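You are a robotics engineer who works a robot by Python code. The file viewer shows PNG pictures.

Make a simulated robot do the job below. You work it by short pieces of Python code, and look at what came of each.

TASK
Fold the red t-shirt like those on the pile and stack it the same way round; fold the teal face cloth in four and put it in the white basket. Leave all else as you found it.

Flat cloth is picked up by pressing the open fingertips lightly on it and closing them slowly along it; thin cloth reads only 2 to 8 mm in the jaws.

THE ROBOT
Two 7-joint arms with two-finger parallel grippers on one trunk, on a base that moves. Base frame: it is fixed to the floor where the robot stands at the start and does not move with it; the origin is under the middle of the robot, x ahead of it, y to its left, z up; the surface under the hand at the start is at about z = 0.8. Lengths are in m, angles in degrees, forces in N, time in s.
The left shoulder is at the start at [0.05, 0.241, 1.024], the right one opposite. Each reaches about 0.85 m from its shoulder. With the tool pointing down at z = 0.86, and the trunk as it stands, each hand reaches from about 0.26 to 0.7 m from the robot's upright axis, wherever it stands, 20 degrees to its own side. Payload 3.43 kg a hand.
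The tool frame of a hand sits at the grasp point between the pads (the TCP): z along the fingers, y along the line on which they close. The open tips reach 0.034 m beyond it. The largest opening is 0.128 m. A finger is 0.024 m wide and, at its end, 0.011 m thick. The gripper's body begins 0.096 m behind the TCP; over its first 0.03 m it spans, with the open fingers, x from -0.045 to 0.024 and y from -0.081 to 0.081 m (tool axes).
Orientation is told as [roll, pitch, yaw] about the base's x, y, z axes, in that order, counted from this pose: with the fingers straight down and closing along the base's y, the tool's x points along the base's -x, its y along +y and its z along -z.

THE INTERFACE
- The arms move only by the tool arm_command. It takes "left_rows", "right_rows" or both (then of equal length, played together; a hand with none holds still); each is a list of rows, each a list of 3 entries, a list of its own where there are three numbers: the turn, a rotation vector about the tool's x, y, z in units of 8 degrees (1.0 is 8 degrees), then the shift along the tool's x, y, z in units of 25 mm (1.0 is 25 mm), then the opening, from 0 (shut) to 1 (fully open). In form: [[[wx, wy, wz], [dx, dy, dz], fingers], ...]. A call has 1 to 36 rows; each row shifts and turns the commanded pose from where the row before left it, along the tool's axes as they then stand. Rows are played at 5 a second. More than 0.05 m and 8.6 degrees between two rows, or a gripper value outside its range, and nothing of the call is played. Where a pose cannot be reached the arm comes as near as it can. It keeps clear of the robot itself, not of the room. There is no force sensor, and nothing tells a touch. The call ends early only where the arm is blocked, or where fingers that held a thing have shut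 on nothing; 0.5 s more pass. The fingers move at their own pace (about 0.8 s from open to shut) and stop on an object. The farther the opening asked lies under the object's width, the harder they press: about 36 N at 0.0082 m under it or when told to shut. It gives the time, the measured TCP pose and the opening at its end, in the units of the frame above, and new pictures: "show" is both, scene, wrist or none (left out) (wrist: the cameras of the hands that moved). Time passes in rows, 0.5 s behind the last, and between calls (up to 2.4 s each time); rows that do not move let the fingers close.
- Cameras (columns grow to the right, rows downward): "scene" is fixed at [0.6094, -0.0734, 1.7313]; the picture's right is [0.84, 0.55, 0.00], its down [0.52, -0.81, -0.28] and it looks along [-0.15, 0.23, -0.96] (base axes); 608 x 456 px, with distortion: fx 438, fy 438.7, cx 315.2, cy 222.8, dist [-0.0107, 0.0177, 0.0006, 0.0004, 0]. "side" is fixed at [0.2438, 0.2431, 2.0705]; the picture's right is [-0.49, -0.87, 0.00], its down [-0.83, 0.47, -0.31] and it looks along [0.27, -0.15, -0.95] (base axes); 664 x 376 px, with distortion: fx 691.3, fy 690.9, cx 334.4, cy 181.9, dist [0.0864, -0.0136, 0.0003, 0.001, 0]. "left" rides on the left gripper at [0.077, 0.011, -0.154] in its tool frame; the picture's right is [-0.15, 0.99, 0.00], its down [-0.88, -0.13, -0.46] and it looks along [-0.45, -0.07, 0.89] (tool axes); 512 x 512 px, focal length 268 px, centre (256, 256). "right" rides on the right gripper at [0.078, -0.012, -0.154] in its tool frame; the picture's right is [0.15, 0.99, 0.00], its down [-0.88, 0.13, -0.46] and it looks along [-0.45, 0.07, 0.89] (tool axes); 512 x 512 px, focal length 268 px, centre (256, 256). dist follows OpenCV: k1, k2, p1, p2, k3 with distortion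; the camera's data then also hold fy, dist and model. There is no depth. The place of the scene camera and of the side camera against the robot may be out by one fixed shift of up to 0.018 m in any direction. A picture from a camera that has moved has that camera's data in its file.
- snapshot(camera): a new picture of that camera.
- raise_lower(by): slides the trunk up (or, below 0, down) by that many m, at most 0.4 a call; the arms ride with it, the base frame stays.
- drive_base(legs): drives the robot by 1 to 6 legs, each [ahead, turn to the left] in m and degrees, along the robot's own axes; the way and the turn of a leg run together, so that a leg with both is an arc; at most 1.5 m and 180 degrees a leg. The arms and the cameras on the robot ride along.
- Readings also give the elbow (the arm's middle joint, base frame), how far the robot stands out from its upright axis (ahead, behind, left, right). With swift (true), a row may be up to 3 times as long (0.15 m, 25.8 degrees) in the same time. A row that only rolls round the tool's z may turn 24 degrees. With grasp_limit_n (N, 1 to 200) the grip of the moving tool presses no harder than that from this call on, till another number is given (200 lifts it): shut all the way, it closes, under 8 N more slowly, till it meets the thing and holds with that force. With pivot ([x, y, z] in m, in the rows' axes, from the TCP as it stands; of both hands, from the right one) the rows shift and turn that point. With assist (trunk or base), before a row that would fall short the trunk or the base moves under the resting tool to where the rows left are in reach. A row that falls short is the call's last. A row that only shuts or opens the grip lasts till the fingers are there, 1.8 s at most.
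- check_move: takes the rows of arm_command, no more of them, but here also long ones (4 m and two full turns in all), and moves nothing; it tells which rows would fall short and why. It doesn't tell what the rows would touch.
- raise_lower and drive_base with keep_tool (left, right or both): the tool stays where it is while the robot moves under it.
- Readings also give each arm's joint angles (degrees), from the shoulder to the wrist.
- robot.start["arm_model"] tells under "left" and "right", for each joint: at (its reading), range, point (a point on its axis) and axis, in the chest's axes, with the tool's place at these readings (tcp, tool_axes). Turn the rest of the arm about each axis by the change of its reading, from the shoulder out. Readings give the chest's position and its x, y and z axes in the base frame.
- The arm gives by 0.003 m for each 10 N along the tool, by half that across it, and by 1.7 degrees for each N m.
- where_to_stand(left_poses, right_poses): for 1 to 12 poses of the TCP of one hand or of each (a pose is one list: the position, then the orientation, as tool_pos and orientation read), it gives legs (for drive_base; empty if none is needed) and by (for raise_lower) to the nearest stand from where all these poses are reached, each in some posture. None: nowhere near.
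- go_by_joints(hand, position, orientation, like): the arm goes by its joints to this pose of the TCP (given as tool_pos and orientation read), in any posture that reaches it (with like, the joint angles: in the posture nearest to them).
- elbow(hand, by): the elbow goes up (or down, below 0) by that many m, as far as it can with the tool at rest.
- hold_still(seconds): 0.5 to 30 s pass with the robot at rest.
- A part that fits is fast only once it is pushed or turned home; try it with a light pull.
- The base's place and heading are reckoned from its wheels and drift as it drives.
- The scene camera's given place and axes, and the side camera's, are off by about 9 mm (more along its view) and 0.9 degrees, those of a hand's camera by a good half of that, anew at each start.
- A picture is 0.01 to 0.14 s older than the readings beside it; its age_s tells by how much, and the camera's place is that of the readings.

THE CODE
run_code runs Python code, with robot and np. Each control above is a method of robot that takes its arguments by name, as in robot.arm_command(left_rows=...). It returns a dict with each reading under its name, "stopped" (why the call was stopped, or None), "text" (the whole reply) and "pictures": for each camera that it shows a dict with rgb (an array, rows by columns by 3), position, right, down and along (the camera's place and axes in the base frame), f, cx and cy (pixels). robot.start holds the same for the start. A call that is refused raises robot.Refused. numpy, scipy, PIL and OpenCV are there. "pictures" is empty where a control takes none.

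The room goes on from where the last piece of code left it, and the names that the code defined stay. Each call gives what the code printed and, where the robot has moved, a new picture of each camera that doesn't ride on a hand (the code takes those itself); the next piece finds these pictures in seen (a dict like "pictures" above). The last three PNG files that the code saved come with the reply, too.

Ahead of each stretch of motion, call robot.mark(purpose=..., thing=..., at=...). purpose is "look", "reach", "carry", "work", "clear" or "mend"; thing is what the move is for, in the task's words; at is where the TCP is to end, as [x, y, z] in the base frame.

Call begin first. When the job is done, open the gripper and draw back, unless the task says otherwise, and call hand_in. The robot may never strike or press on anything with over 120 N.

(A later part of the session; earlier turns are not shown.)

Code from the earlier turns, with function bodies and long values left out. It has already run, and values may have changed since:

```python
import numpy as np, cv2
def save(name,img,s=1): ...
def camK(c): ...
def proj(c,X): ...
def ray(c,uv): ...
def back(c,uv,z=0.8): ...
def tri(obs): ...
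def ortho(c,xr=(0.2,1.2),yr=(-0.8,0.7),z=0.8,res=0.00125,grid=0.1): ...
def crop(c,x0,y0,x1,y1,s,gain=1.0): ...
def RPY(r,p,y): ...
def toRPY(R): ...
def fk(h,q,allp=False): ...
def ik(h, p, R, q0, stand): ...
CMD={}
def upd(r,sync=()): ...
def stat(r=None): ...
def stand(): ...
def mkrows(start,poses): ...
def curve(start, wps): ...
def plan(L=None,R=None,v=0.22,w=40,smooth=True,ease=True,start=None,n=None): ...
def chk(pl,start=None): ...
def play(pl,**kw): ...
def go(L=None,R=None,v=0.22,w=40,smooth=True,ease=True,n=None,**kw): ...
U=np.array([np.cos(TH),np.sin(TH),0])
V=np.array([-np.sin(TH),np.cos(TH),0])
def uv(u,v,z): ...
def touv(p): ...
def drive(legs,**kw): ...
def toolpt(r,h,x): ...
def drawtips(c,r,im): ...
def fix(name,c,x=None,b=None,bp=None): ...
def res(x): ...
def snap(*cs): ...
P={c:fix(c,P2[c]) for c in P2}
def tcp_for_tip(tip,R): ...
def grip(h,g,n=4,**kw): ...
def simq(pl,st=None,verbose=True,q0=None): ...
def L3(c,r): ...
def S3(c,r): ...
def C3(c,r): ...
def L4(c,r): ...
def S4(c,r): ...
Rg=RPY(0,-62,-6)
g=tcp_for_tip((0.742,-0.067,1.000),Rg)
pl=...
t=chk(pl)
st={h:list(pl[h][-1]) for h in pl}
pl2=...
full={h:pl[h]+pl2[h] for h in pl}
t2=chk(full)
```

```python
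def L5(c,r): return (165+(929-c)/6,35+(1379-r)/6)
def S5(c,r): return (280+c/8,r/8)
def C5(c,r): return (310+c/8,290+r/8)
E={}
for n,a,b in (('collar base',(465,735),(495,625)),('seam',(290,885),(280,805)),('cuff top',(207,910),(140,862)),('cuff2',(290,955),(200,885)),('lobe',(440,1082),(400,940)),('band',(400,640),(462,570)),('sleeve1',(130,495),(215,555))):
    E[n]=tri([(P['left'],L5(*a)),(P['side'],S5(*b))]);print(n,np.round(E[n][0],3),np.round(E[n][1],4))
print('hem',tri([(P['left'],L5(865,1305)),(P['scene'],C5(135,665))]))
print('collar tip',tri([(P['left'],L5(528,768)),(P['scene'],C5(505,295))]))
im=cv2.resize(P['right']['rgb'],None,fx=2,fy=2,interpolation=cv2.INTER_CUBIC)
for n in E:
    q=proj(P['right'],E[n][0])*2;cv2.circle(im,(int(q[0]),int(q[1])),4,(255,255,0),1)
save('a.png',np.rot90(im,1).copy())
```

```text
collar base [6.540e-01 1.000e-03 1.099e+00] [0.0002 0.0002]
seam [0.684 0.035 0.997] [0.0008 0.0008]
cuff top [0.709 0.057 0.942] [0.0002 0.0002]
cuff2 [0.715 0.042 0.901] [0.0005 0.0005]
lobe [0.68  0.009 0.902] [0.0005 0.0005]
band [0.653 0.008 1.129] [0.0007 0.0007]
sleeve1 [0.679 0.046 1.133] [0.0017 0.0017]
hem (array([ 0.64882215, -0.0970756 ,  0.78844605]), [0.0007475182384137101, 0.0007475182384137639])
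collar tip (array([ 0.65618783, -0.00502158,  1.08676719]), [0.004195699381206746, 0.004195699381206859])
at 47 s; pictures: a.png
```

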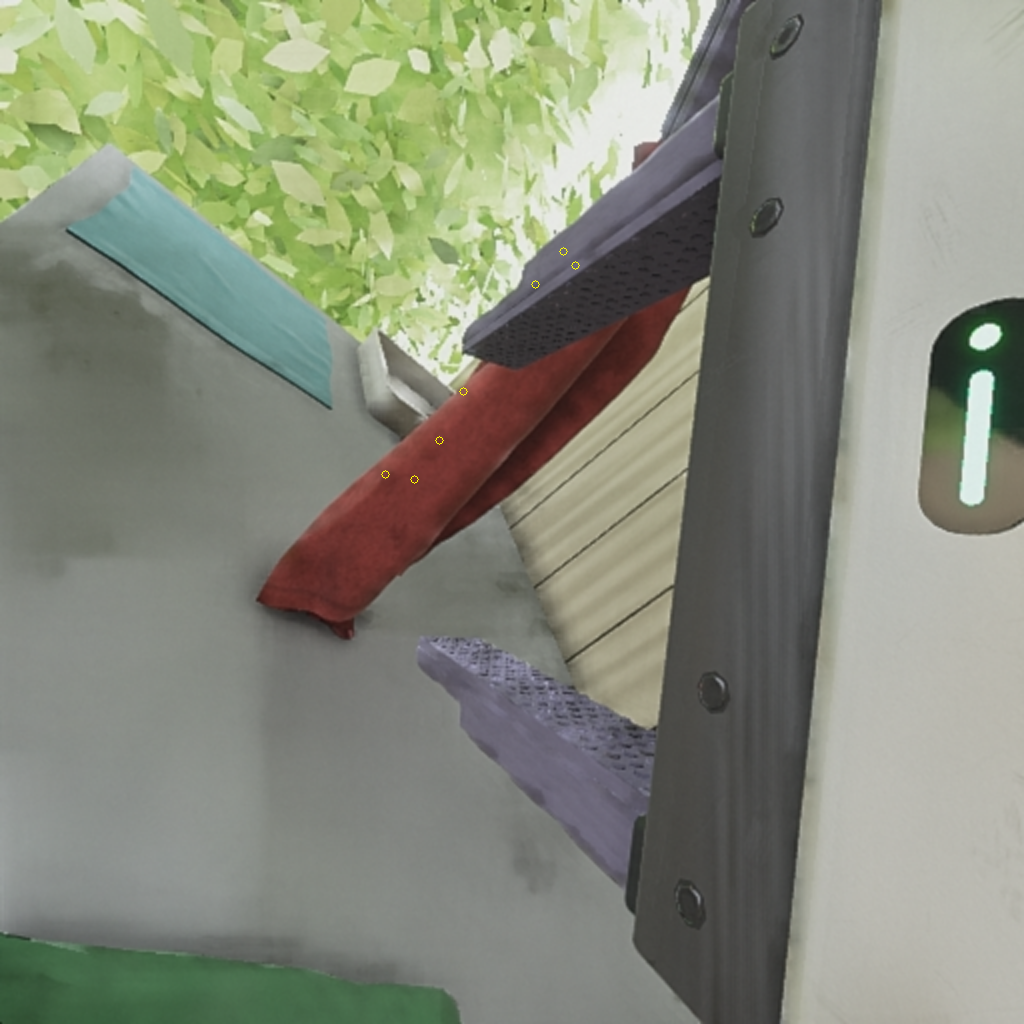

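```python
def RZX(z,x):
    z=np.array(z,float);z/=np.linalg.norm(z);x=np.array(x,float);x=x-z*(x@z);x/=np.linalg.norm(x)
    return np.c_[x,np.cross(z,x),z]
def dirv(az,el): az,el=np.radians([az,el]);return np.array([np.cos(az)*np.cos(el),np.sin(az)*np.cos(el),np.sin(el)])
st={h:[CMD[h][0]+[0,0,.12],CMD[h][1],CMD[h][2]] for h in CMD}
Rq=RZX(dirv(35,-8),(0,0,1))
print(np.round(CMD['right'][1],2))
Rm=RZX(dirv(50,-20),(-.75,.6,.3))
wR=[((0.63,-0.15,1.14),Rm,0.6),((0.645,-0.025,1.11),Rq,0.5)]
wL=[((0.69,0.01,1.30),None),((0.72,0.02,1.265),None)]
pl=plan(R=wR,L=wL,start=st);print(len(pl['left']))
s0=list(stand());s0[3]+=.12
Q=simq(pl,s0);print(np.round(Q['right'][::3]))
```

```text
[[-0.89 -0.43  0.13]
 [-0.16  0.58  0.8 ]
 [-0.42  0.69 -0.58]]
20
left end q [ 134.   -3.  -98.   47.  -67.   93. -141.] worst mm 0.0
right end q [ 108.   43. -102.  142. -162.   73.   97.] worst mm 27.2
[[ 124.   90.  -94.  110.  -42.   75. -158.]
 [ 122.   94.  -96.  123.  -48.   56. -132.]
 [ 119.   95.  -96.  136.  -70.   39.  -92.]
 [  93.   87.  -73.  142. -102.   36.  -39.]
 [  62.   74.  -46.  142. -122.   42.   -5.]
 [  51.   54.  -40.  142. -143.   58.   21.]
 [  78.   46.  -73.  142. -162.   73.   70.]]
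at 47 s; pictures: none, as the robot has not moved
```

```python
Rq=RZX(dirv(73,-8),(0,0,1))
wR=[((0.665,-0.04,1.115),Rq,0.5)]
wL=[((0.70,0.06,1.27),RPY(0,-25,40))]
pl=plan(R=wR,L=wL,start=st);print(len(pl['left']))
Q=simq(pl,s0);print(np.round(Q['right'][::3]))
robot.mark(purpose='reach',thing='other shoulder of the red t-shirt',at=[0.69,0.06,1.10])
r=robot.raise_lower(by=0.12);upd(r,('left','right'));stat()
pl=plan(R=wR,L=wL);t=chk(pl);print(t)
if 'every row' in t:
    play(pl);stat()
    snap('left','right','scene','side')
    save('a.png',P['right']['rgb'],2);save('b.png',np.rot90(P['left']['rgb'],2).copy(),2)
```

```text
17
left end q [ 137.  -10. -106.   39.  -68.  105. -109.] worst mm 0.0
right end q [ 109.   67. -111.  125.   -8.    5.  -78.] worst mm 0.0
[[ 124.   89.  -94.  108.  -41.   77. -159.]
 [ 121.   85.  -98.  110.  -35.   68. -141.]
 [ 117.   82. -102.  112.  -30.   56. -124.]
 [ 114.   79. -105.  116.  -25.   42. -108.]
 [ 112.   75. -109.  120.  -19.   26.  -93.]
 [ 110.   68. -111.  124.  -10.    8.  -80.]]
t 48.6 stopped None base [0.1811, -0.0602, 11.5] chest [0.183, -0.0621, 1.1434]
  left [6.6030e-01 2.0000e-04 1.3392e+00] [  0.1 -25.   -0.2] open 0.0038 cmd [6.6030e-01 2.0000e-04 1.3392e+00] q [142.9, -5.7, -95.1, 40.9, -62.0, 102.3, -140.8]
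  right [ 0.6207 -0.2694  1.1686] [ 50.1 -25.   10. ] open 0.1021 cmd [ 0.6207 -0.2694  1.1686] q [132.6, 88.9, -101.7, 108.6, -41.3, 77.9, -161.9]
every row is in reach
t 52.7 stopped None base [0.1811, -0.0602, 11.5] chest [0.1828, -0.062, 1.1438]
  left [0.7    0.0603 1.2707] [  0.1 -25.   40.1] open 0.0038 cmd [0.7  0.06 1.27] q [137.1, -8.9, -106.8, 39.7, -67.1, 105.0, -108.4]
  right [ 0.6646 -0.04    1.1155] [  -1.8   81.7 -108.8] open 0.065 cmd [ 0.665 -0.04   1.115] q [110.6, 66.0, -112.4, 124.8, -4.2, 4.9, -81.3]
at 54 s; pictures: scene, side, a.png, b.png
```

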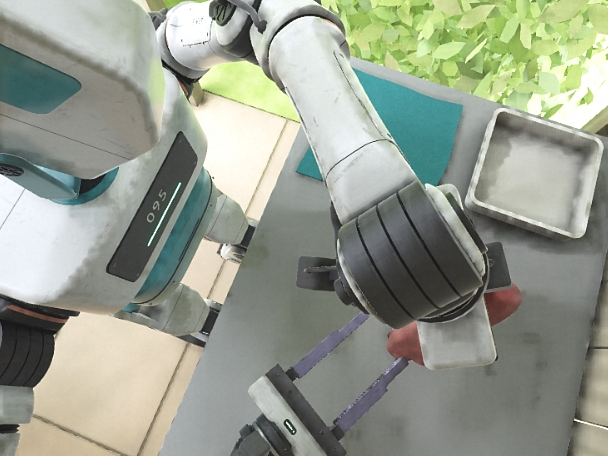

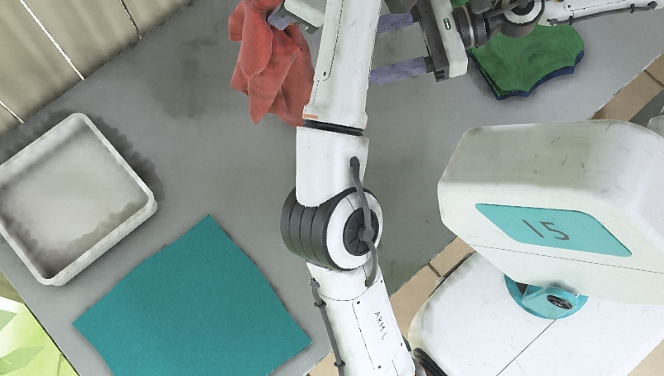

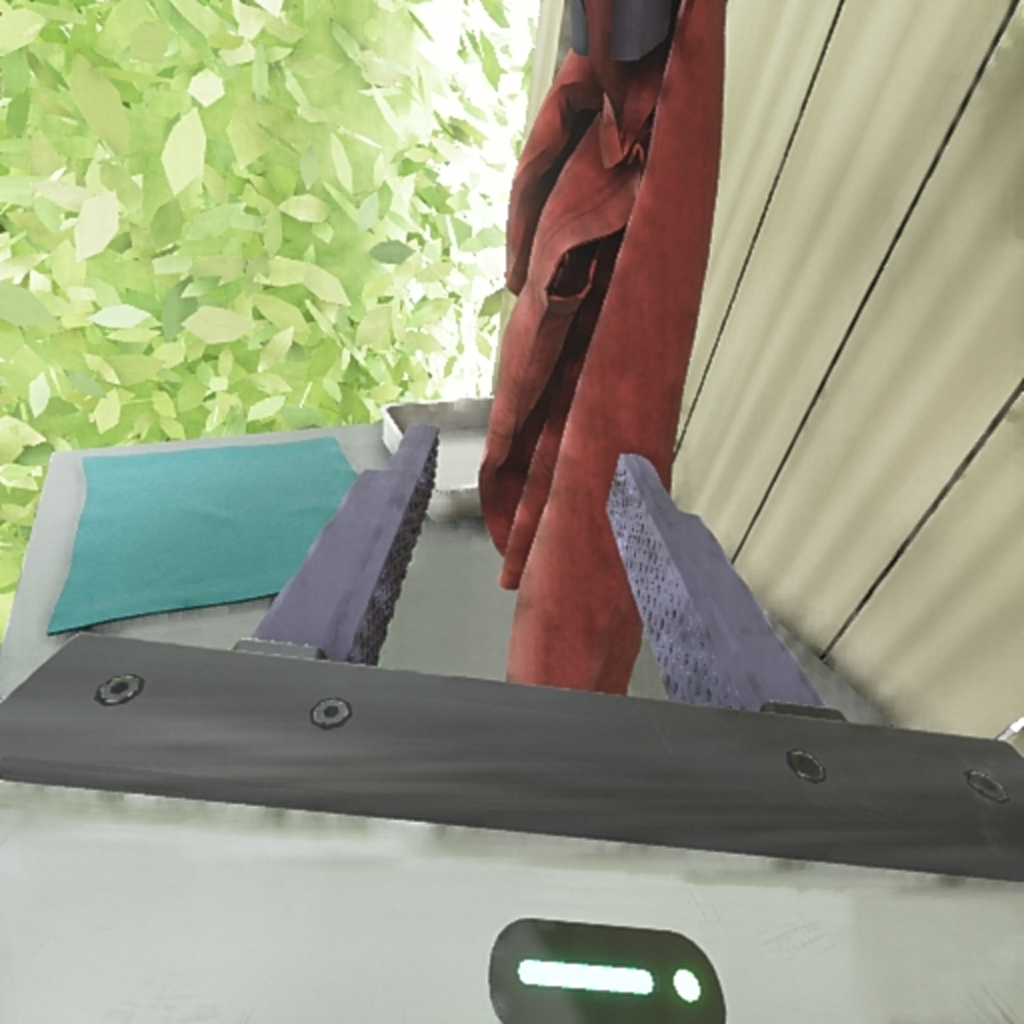

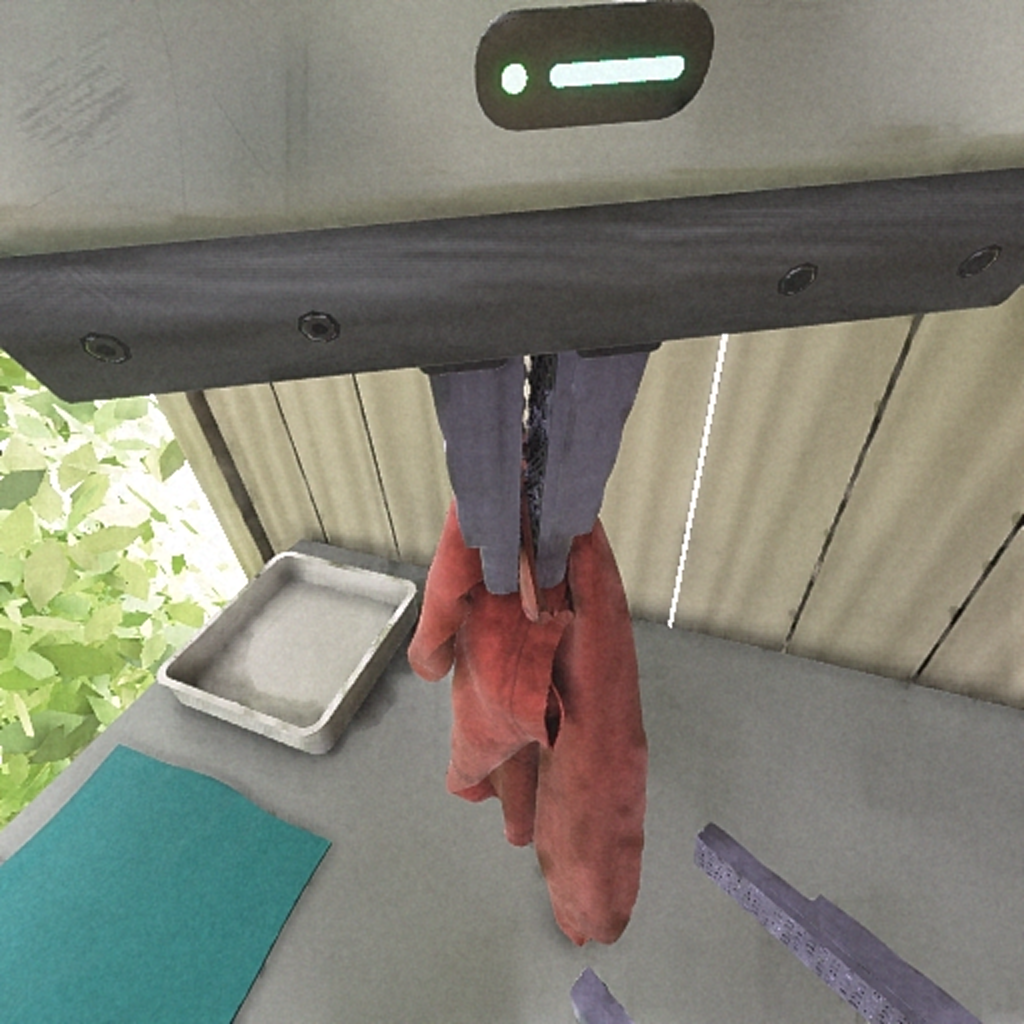

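```python
snap('left','right','scene','side')
P6=dict(P)
save('a.png',crop(P['right'],220,50,370,310,5,1.9))
save('b.png',np.rot90(crop(P['left'],180,35,320,235,6,1.4),2).copy())
save('c.png',crop(P['side'],220,0,330,135,8,1.2))
```

```text
at 54 s; pictures: a.png, b.png, c.png
```

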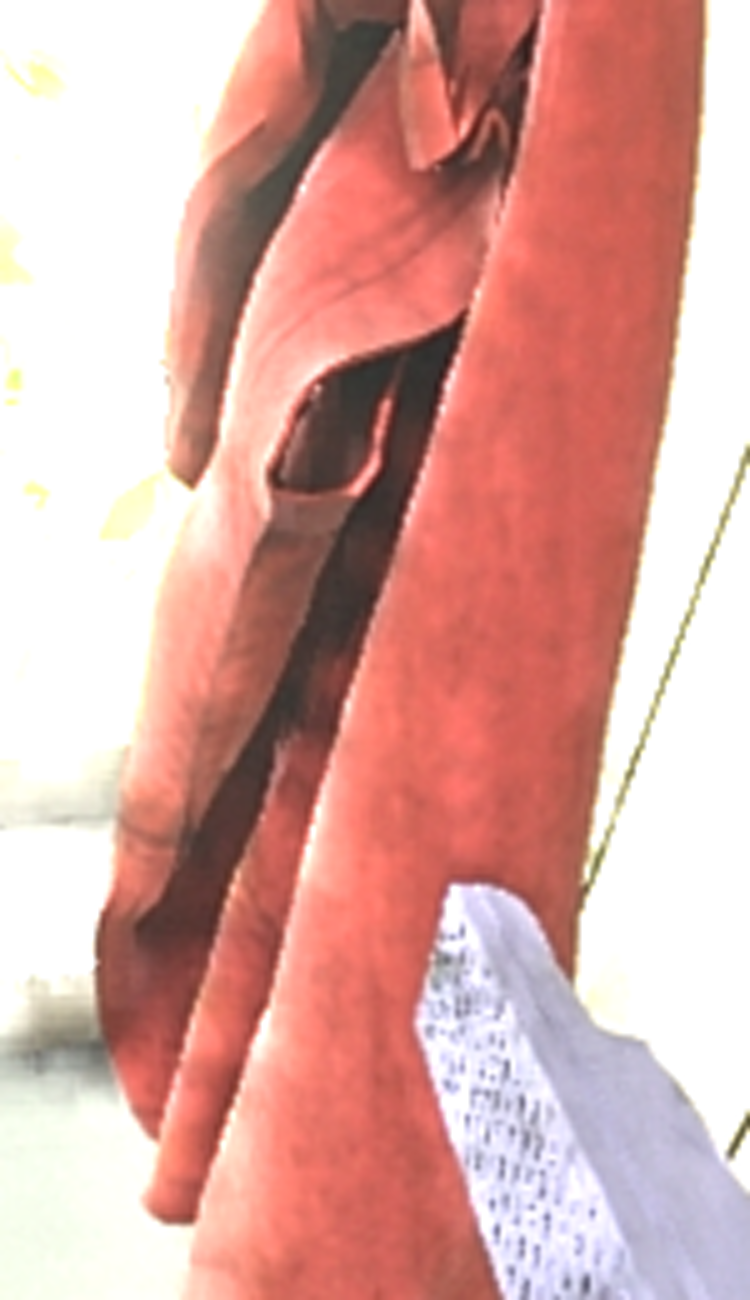

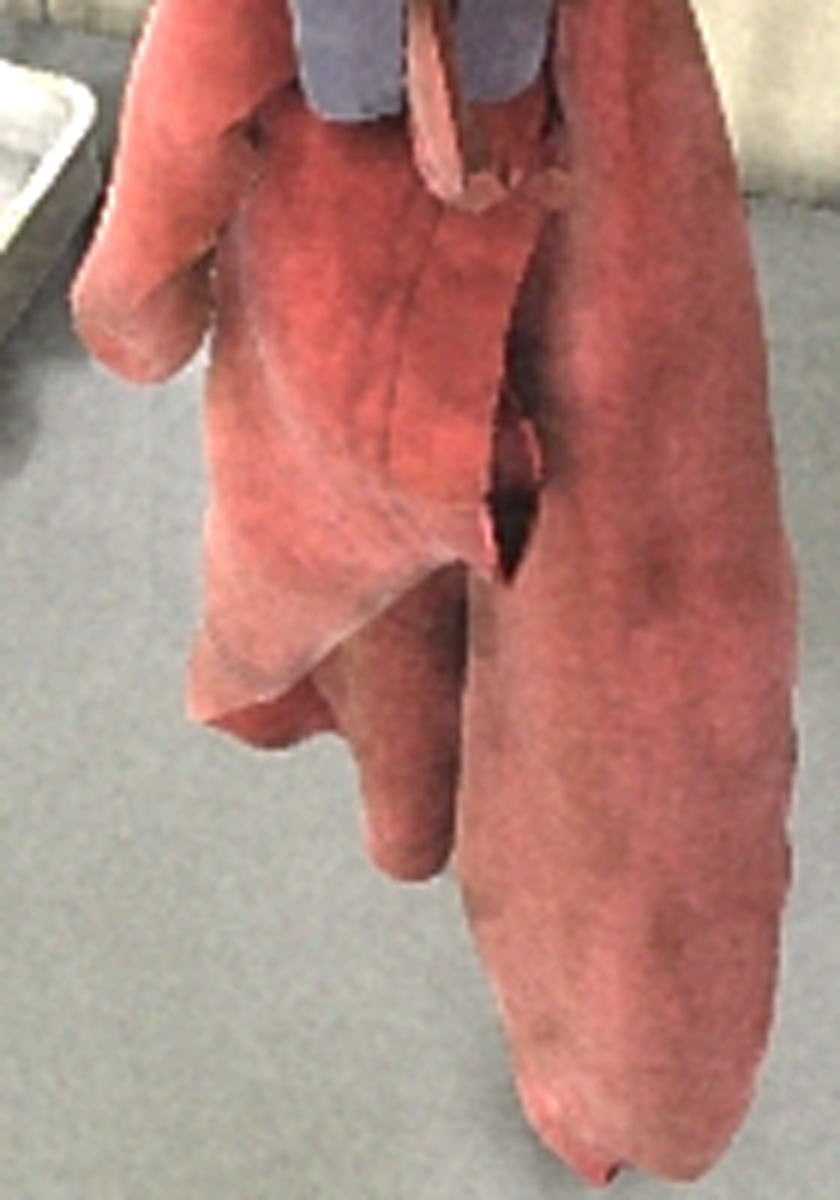

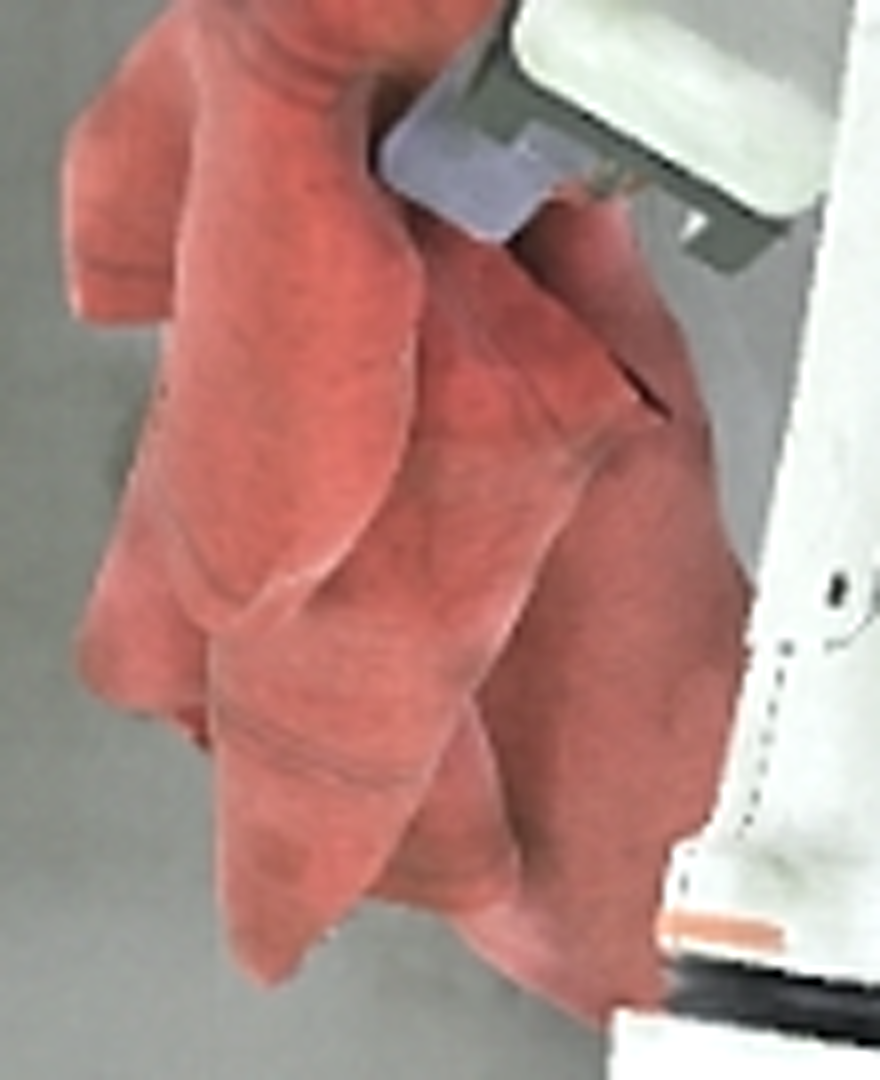

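```python
def R6(c,r): return (220+c/5,50+r/5)
def L6(c,r): return (180+(839-c)/6,35+(1199-r)/6)
def S6(c,r): return (220+c/8,r/8)
E={}
for n,a,b,c in (('tip',(335,497),(507,585),(670,418)),('base',(310,537),(465,560),(620,440)),('seam',(182,850),(285,693),(420,780)),('lobe',(175,1222),(410,880),(470,912))):
    E[n]=tri([(P['right'],R6(*a)),(P['left'],L6(*b)),(P['side'],S6(*c))]);print(n,np.round(E[n][0],4),np.round(E[n][1],4))
def plane(c,u1,u2):
    p,D=ray(c,[u1,u2]);n=np.cross(D[0],D[1]);n/=np.linalg.norm(n);return n,n@p
def isect(p1,p2,z): return np.r_[np.linalg.solve([p1[0][:2],p2[0][:2]],[p1[1]-p1[0][2]*z,p2[1]-p2[0][2]*z]),z]
rl=plane(P['right'],R6(400,550),R6(280,950)); ll=plane(P['left'],L6(467,580),L6(460,850))
sr=plane(P['side'],S6(680,320),S6(745,590)); lr=plane(P['left'],L6(770,400),L6(798,600)); rr=plane(P['right'],R6(650,500),R6(585,900))
for z in (1.12,1.09,1.06,1.0): print(z,np.round(isect(rl,ll,z),3),np.round(isect(rl,sr,z),3),np.round(isect(rr,lr,z),3),np.round(isect(rr,sr,z),3))
print(P['right']['position'],P['left']['position'])
print('panel back',tri([(P['right'],R6(115,820)),(P['side'],S6(220,705))]))
```

```text
tip [0.6946 0.0432 1.1581] [0.0066 0.0044 0.0028]
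base [0.6977 0.0524 1.1501] [0.0044 0.0039 0.0019]
seam [0.6986 0.1003 1.0607] [0.0074 0.004  0.0039]
lobe [0.7138 0.0902 0.9482] [0.004  0.0039 0.0022]
1.12 [0.729 0.075 1.12 ] [0.705 0.03  1.12 ] [0.76  0.031 1.12 ] [0.75  0.016 1.12 ]
1.09 [0.727 0.075 1.09 ] [0.702 0.028 1.09 ] [0.764 0.027 1.09 ] [0.754 0.013 1.09 ]
1.06 [0.725 0.076 1.06 ] [0.699 0.027 1.06 ] [0.767 0.024 1.06 ] [0.758 0.01  1.06 ]
1.0 [0.721 0.077 1.   ] [0.693 0.024 1.   ] [0.774 0.016 1.   ] [0.765 0.003 1.   ]
[ 0.60982677 -0.16606064  1.21102554] [ 0.59099132 -0.01407842  1.37644103]
panel back (array([0.71084871, 0.13033312, 1.06213117]), [0.01517255407293959, 0.01517255407293964])
at 54 s; pictures: none, as the robot has not moved
```

```python
p,D=ray(P['right'],[R6(205,690),R6(283,690),R6(355,690),R6(140,690)])
pts=p+D*((0.078-p[1])/D[:,1])[:,None];print(np.round(pts,4))
Rq=RZX(dirv(64,2),(0,0,1))
tip=pts[0]+Rq[:,2]*0.024+np.array([-0.002,0,0.0])
g=tcp_for_tip(tip,Rq);print(tip,g)
pl=plan(R=[(g-Rq[:,2]*0.06,Rq,0.33),(g,Rq,0.31)],v=[0.12,0.08]);simq(pl);t=chk(pl);print(t)
if 'every row' in t:
    play(pl);stat()
    snap('left','right')
    save('a.png',crop(P['right'],160,60,380,340,4,1.8));save('b.png',np.rot90(crop(P['left'],140,0,340,235,5,1.4),2).copy())
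```

```text
[[0.697  0.078  1.1123]
 [0.7137 0.078  1.1128]
 [0.7296 0.078  1.1132]
 [0.6835 0.078  1.1118]]
[0.70549773 0.09955792 1.11309121] [0.69060219 0.06901753 1.11190463]
right end q [ 84.  45. -91. 119. -17. -22. -79.] worst mm 0.0
every row is in reach
t 56.3 stopped None base [0.1811, -0.0602, 11.5] chest [0.1828, -0.0621, 1.1432]
  left [0.7    0.0598 1.2709] [  0.1 -25.   40. ] open 0.0038 cmd [0.7  0.06 1.27] q [137.2, -9.0, -106.8, 39.5, -67.1, 105.1, -108.5]
  right [0.6901 0.069  1.1124] [175.   88.2  59. ] open 0.041 cmd [0.6906 0.069  1.1119] q [80.7, 44.3, -87.0, 119.4, -11.6, -22.3, -86.4]
at 57 s; pictures: scene, side, a.png, b.png
```

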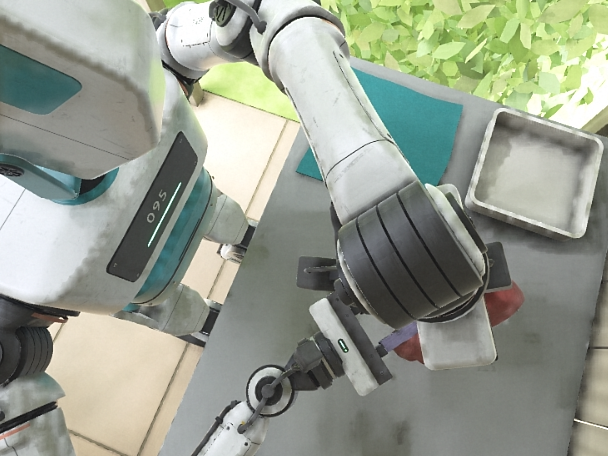

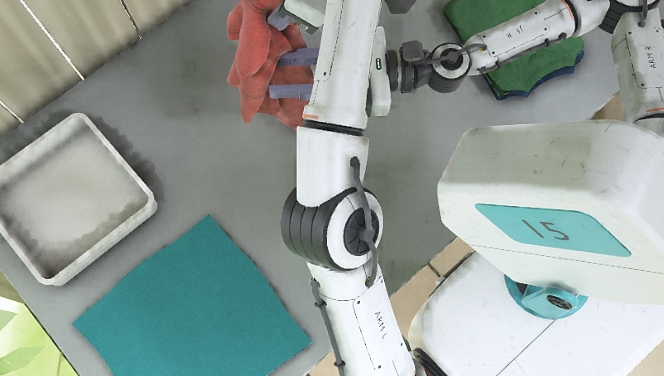

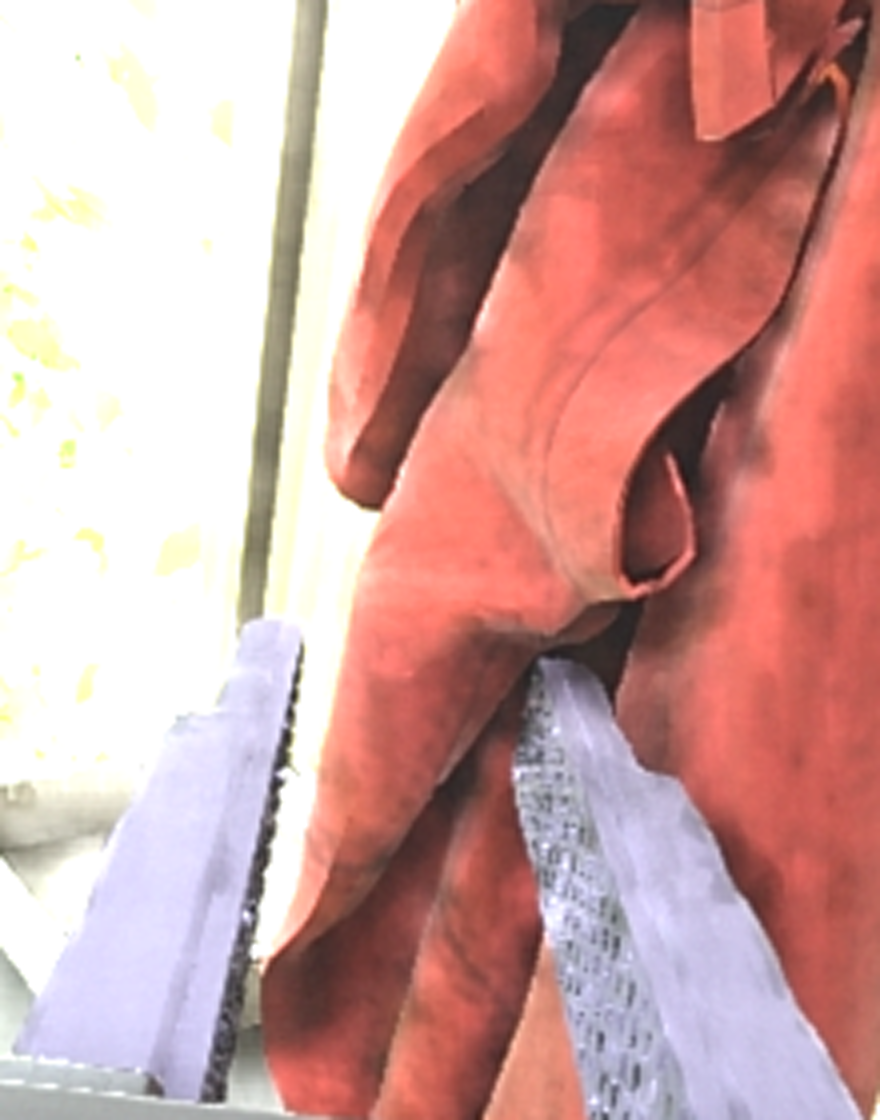

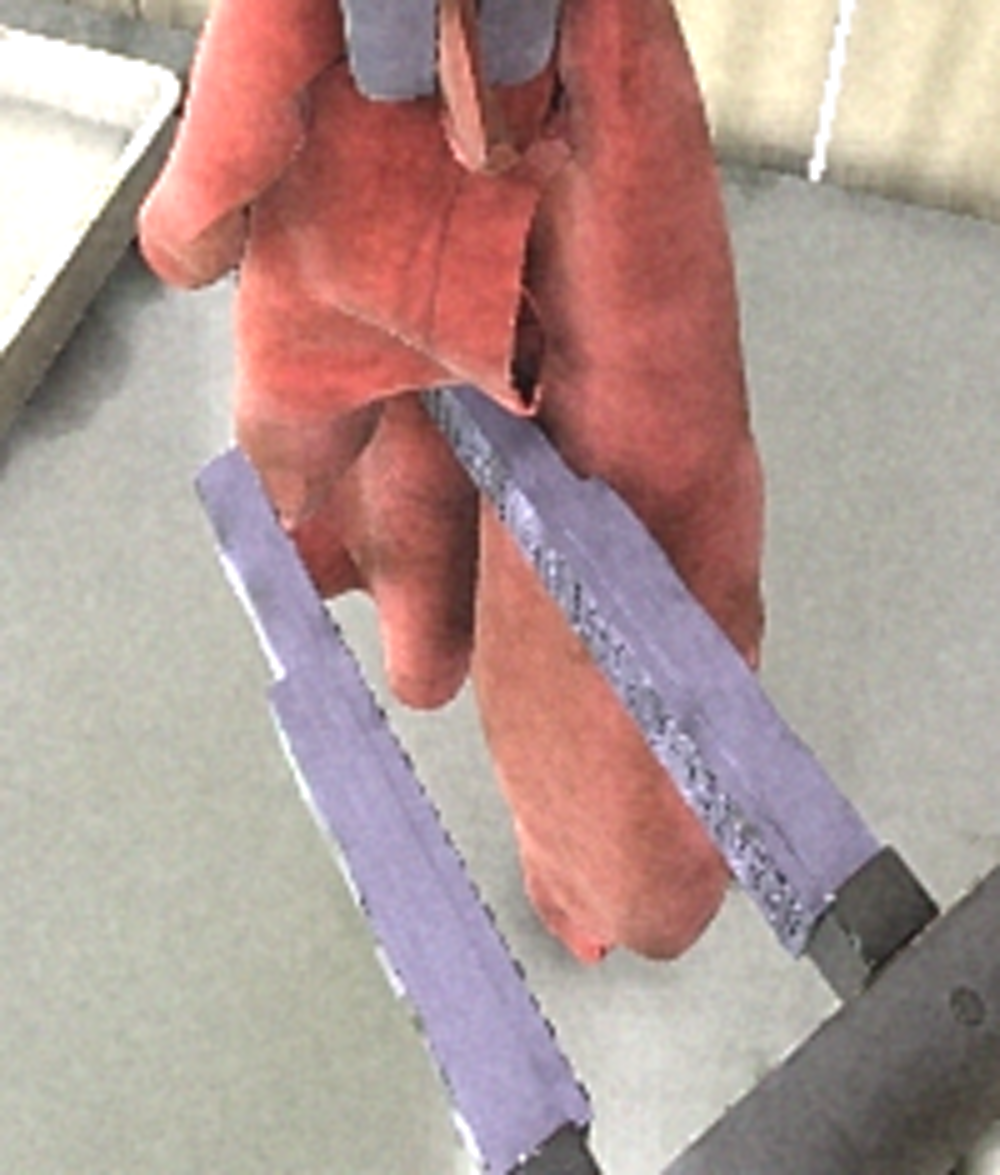

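```python
g0=CMD['right'][0].copy()
print(Rq[:,1])
g1=g0+Rq[:,1]*0.008-Rq[:,2]*0.002+[0,0,-0.004];g2=g1+Rq[:,2]*0.02
go(R=[(g1,Rq,0.42),(g2,Rq,0.42)],v=0.04);stat()
snap('left','right')
save('a.png',crop(P['right'],160,60,380,340,4,1.8));save('b.png',np.rot90(crop(P['left'],140,0,340,235,5,1.4),2).copy())
```

```text
[ 8.98794046e-01 -4.38371147e-01  3.46944695e-18]
t 58.6 stopped None base [0.1811, -0.0602, 11.5] chest [0.1828, -0.0621, 1.1432]
  left [0.7    0.0598 1.2709] [  0.1 -25.   40. ] open 0.0038 cmd [0.7  0.06 1.27] q [137.2, -9.0, -106.8, 39.5, -67.1, 105.1, -108.5]
  right [0.7051 0.082  1.1088] [174.9  88.2  58.9] open 0.0541 cmd [0.7057 0.0817 1.1085] q [80.2, 41.3, -86.6, 114.9, -12.3, -20.7, -86.2]
at 59 s; pictures: scene, side, a.png, b.png
```

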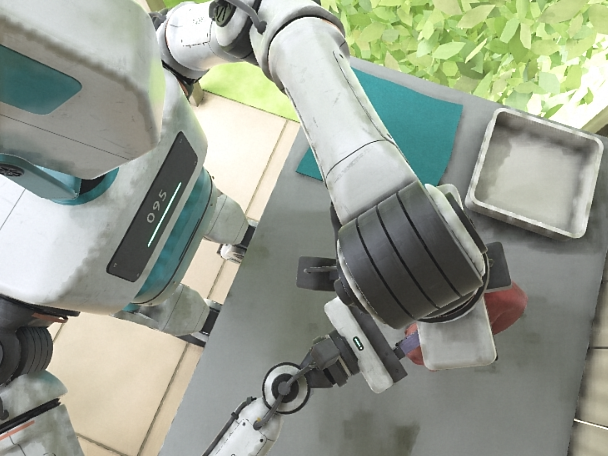

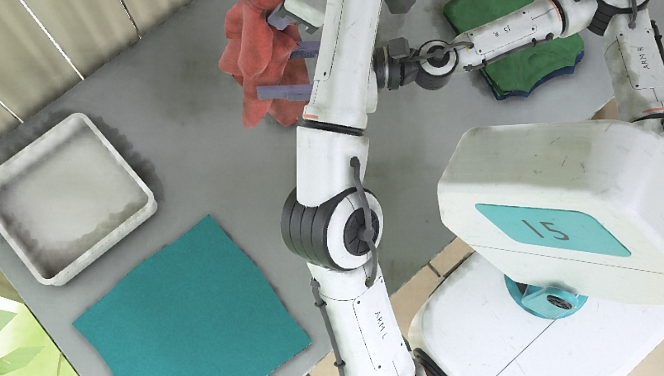

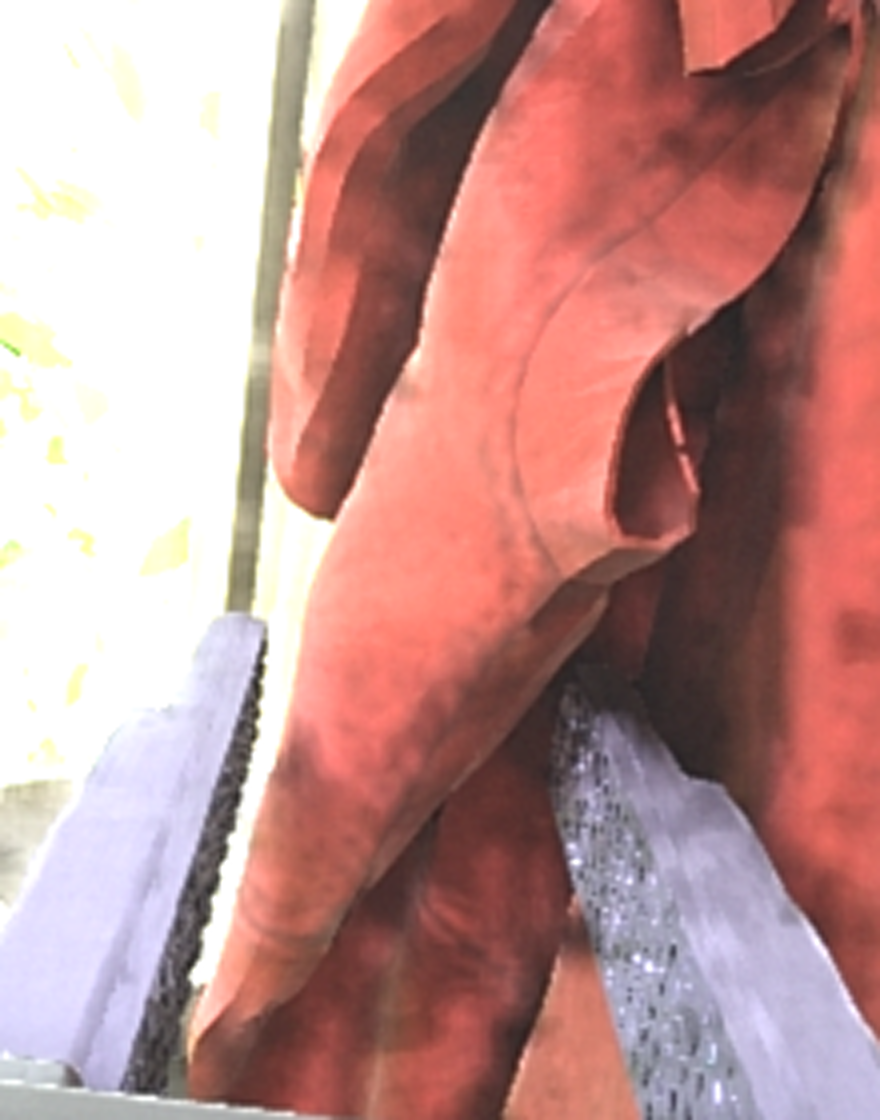

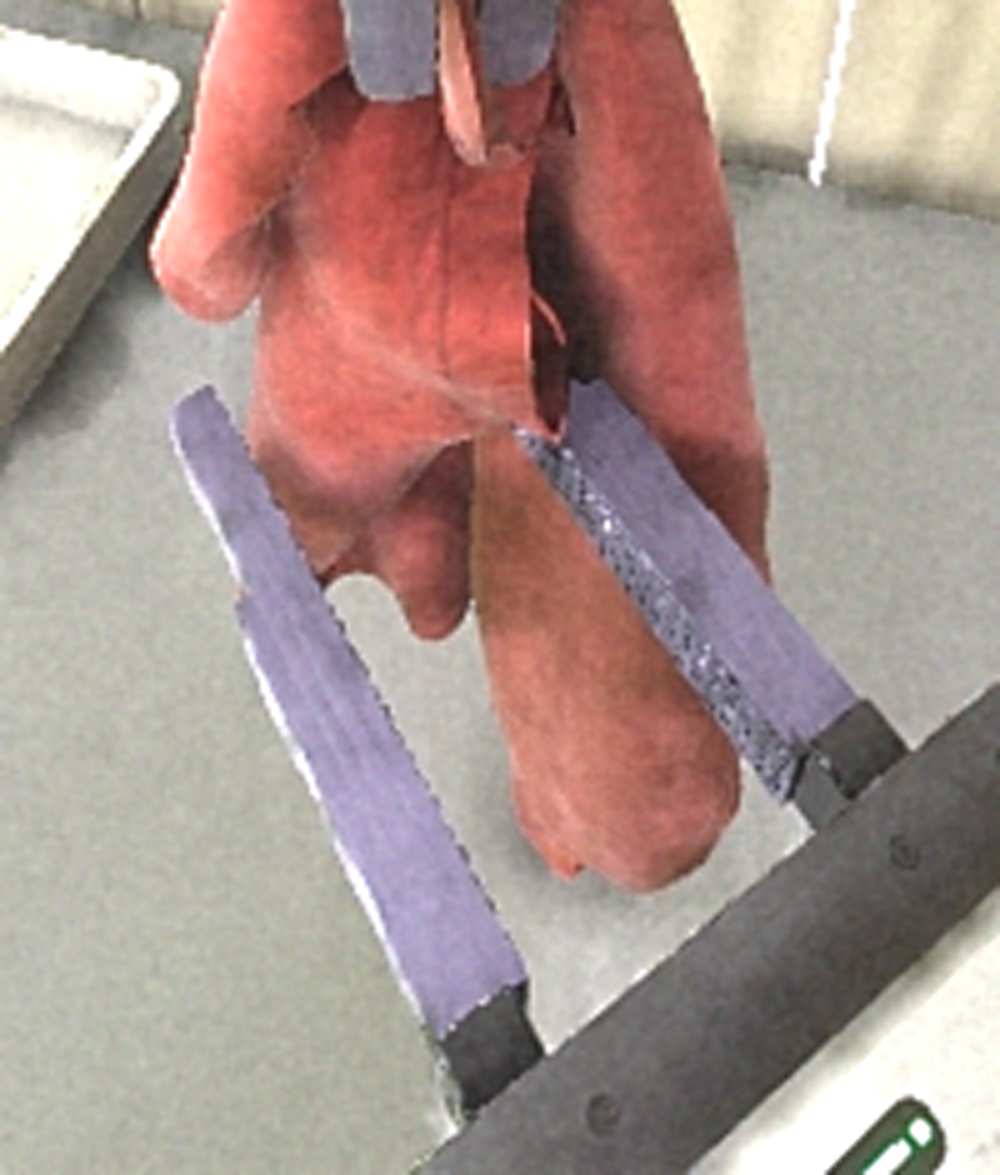

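```python
g3=CMD['right'][0]+Rq[:,2]*0.006-Rq[:,1]*0.004+[0,0,0.005]
robot.mark(purpose='work',thing='other shoulder of the red t-shirt',at=list(g3))
go(R=[(g3,Rq,0.0)],n=3,ease=False);stat()
snap('left','right')
save('a.png',crop(P['right'],160,60,380,340,4,1.8));save('b.png',np.rot90(crop(P['left'],140,0,340,235,5,1.4),2).copy())
```

```text
t 60.7 stopped None base [0.1811, -0.0602, 11.5] chest [0.1828, -0.0621, 1.1432]
  left [0.7    0.0599 1.2709] [  0.1 -25.   40. ] open 0.0038 cmd [0.7  0.06 1.27] q [137.2, -9.0, -106.8, 39.5, -67.1, 105.1, -108.5]
  right [0.7049 0.0889 1.1142] [174.4  88.2  58.5] open 0.0038 cmd [0.7047 0.0888 1.1137] q [81.6, 40.1, -87.2, 114.4, -11.1, -21.5, -86.3]
at 61 s; pictures: scene, side, a.png, b.png
```

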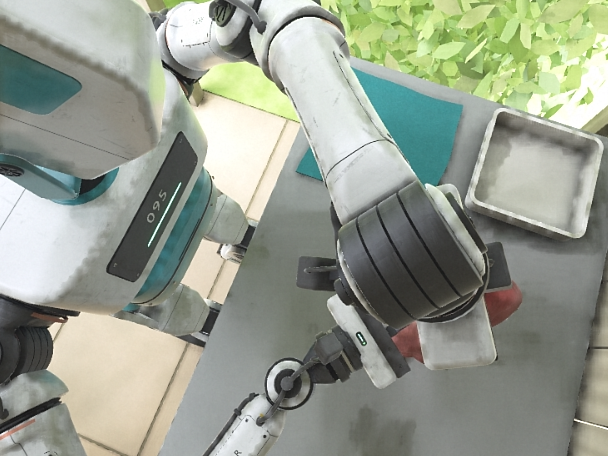

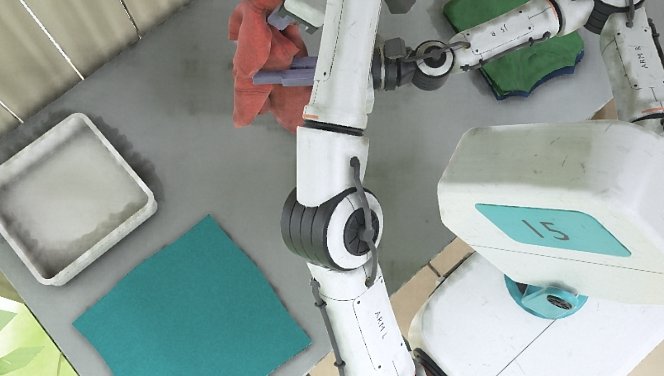

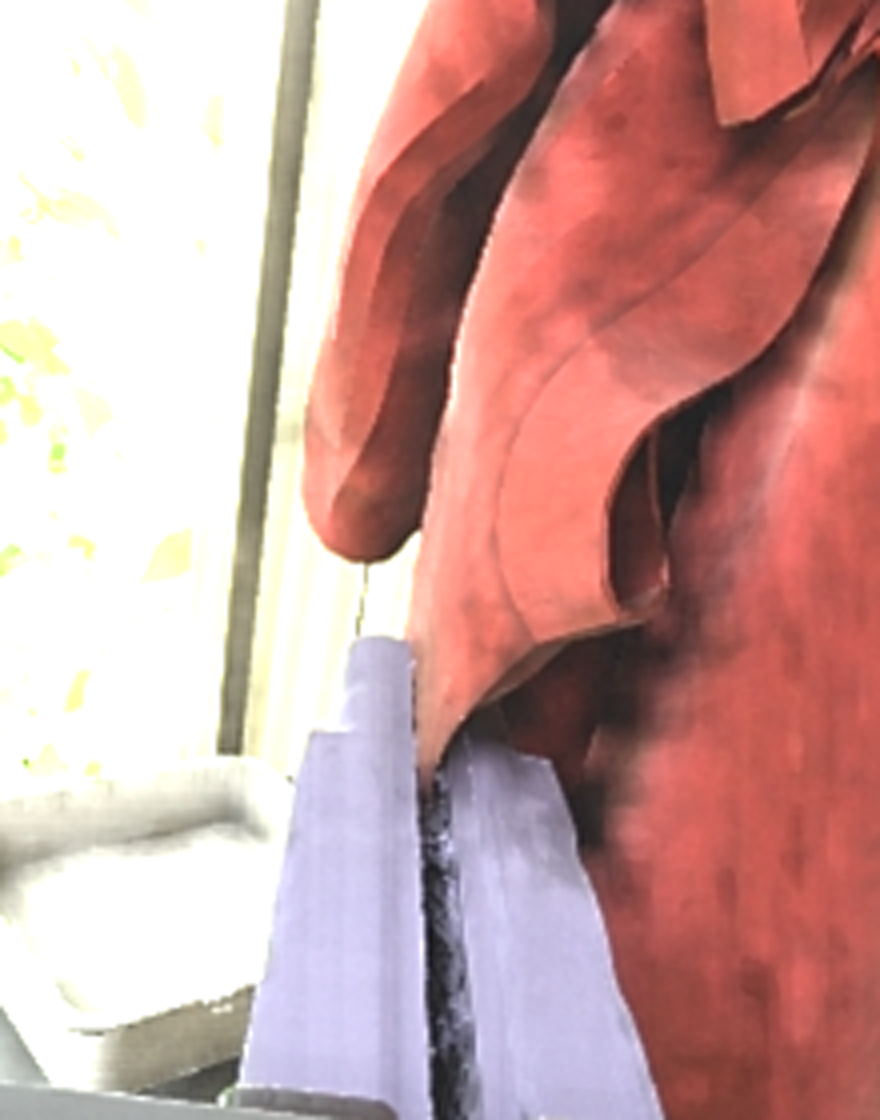

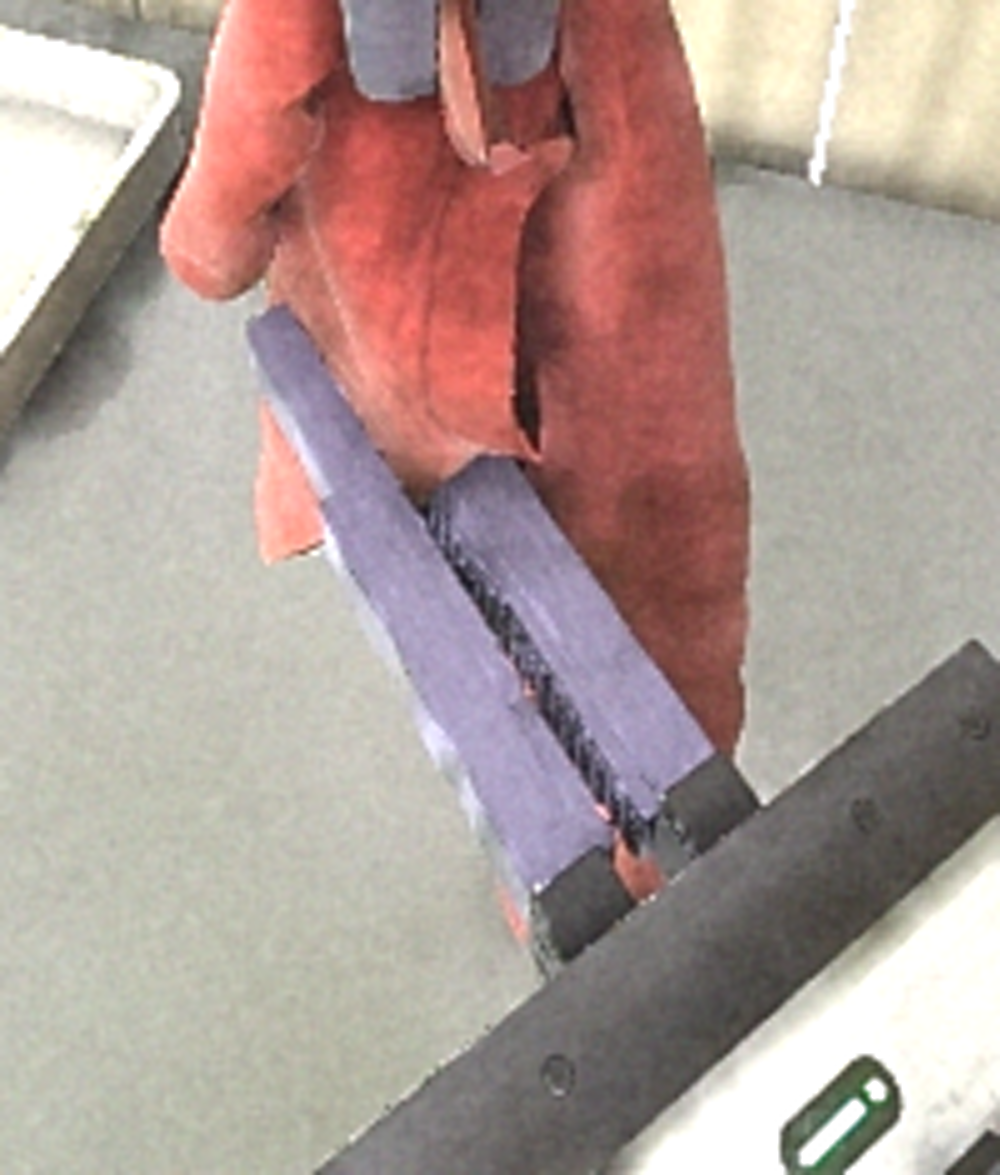

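```python
def Ruv(z,x): return RZX(U*z[0]+V*z[1]+[0,0,z[2]],U*x[0]+V*x[1]+[0,0,x[2]])
def T(tip,R,g=None): return (tcp_for_tip(tip,R),R,g)
def tipnow(h): return CMD[h][0]+CMD[h][1][:,2]*0.034
def tipdist(pl): return np.round([np.linalg.norm(a[0]+a[1][:,2]*.034-b[0]-b[1][:,2]*.034) for a,b in zip(pl['left'],pl['right'])],3)
RL=Ruv((0.2,-0.2,-1),(-1,0,0)); RR=Ruv((0.2,0.27,-1),(0,1,0))
pl=plan(L=[T((0.68,0.10,1.275),RPY(-6,-20,28)),T(uv(0.61,-0.005,1.30),RL)],
        R=[T((0.655,0.01,1.16),RZX(dirv(72,-32),dirv(85,55))),T(uv(0.61,-0.195,1.30),RR)],v=0.18)
print(tipdist(pl));simq(pl);t=chk(pl);print(t)
if 'every row' in t:
    robot.mark(purpose='work',thing='red t-shirt (spread by the shoulders)',at=list(pl['right'][-1][0]))
    play(pl);stat()
    snap('left','right','scene','side')
    save('a.png',np.rot90(P['left']['rgb'],2).copy(),2);save('b.png',P['right']['rgb'],2)
```

```text
[0.13  0.128 0.133 0.14  0.147 0.151 0.156 0.162 0.168 0.176 0.185 0.19 ]
left end q [ 142.   20.  -92.   61.  -53.  109. -127.] worst mm 0.0
right end q [ 163.   12. -140.   62.  -14.   94.  -61.] worst mm 0.0
every row is in reach
t 67.0 stopped None base [0.1811, -0.0602, 11.5] chest [0.1828, -0.0621, 1.1435]
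  left [0.5883 0.1244 1.3352] [-12.3 -11.1  13.9] open 0.0042 cmd [0.5897 0.128  1.3327] q [141.9, 20.7, -91.6, 61.5, -52.3, 109.1, -126.3]
  right [ 0.6316 -0.0687  1.3329] [ 11.5  14.4 -75.2] open 0.0026 cmd [ 0.6328 -0.0727  1.3322] q [153.9, 17.7, -118.0, 61.1, -31.1, 98.4, -49.6]
at 68 s; pictures: scene, side, a.png, b.png
```

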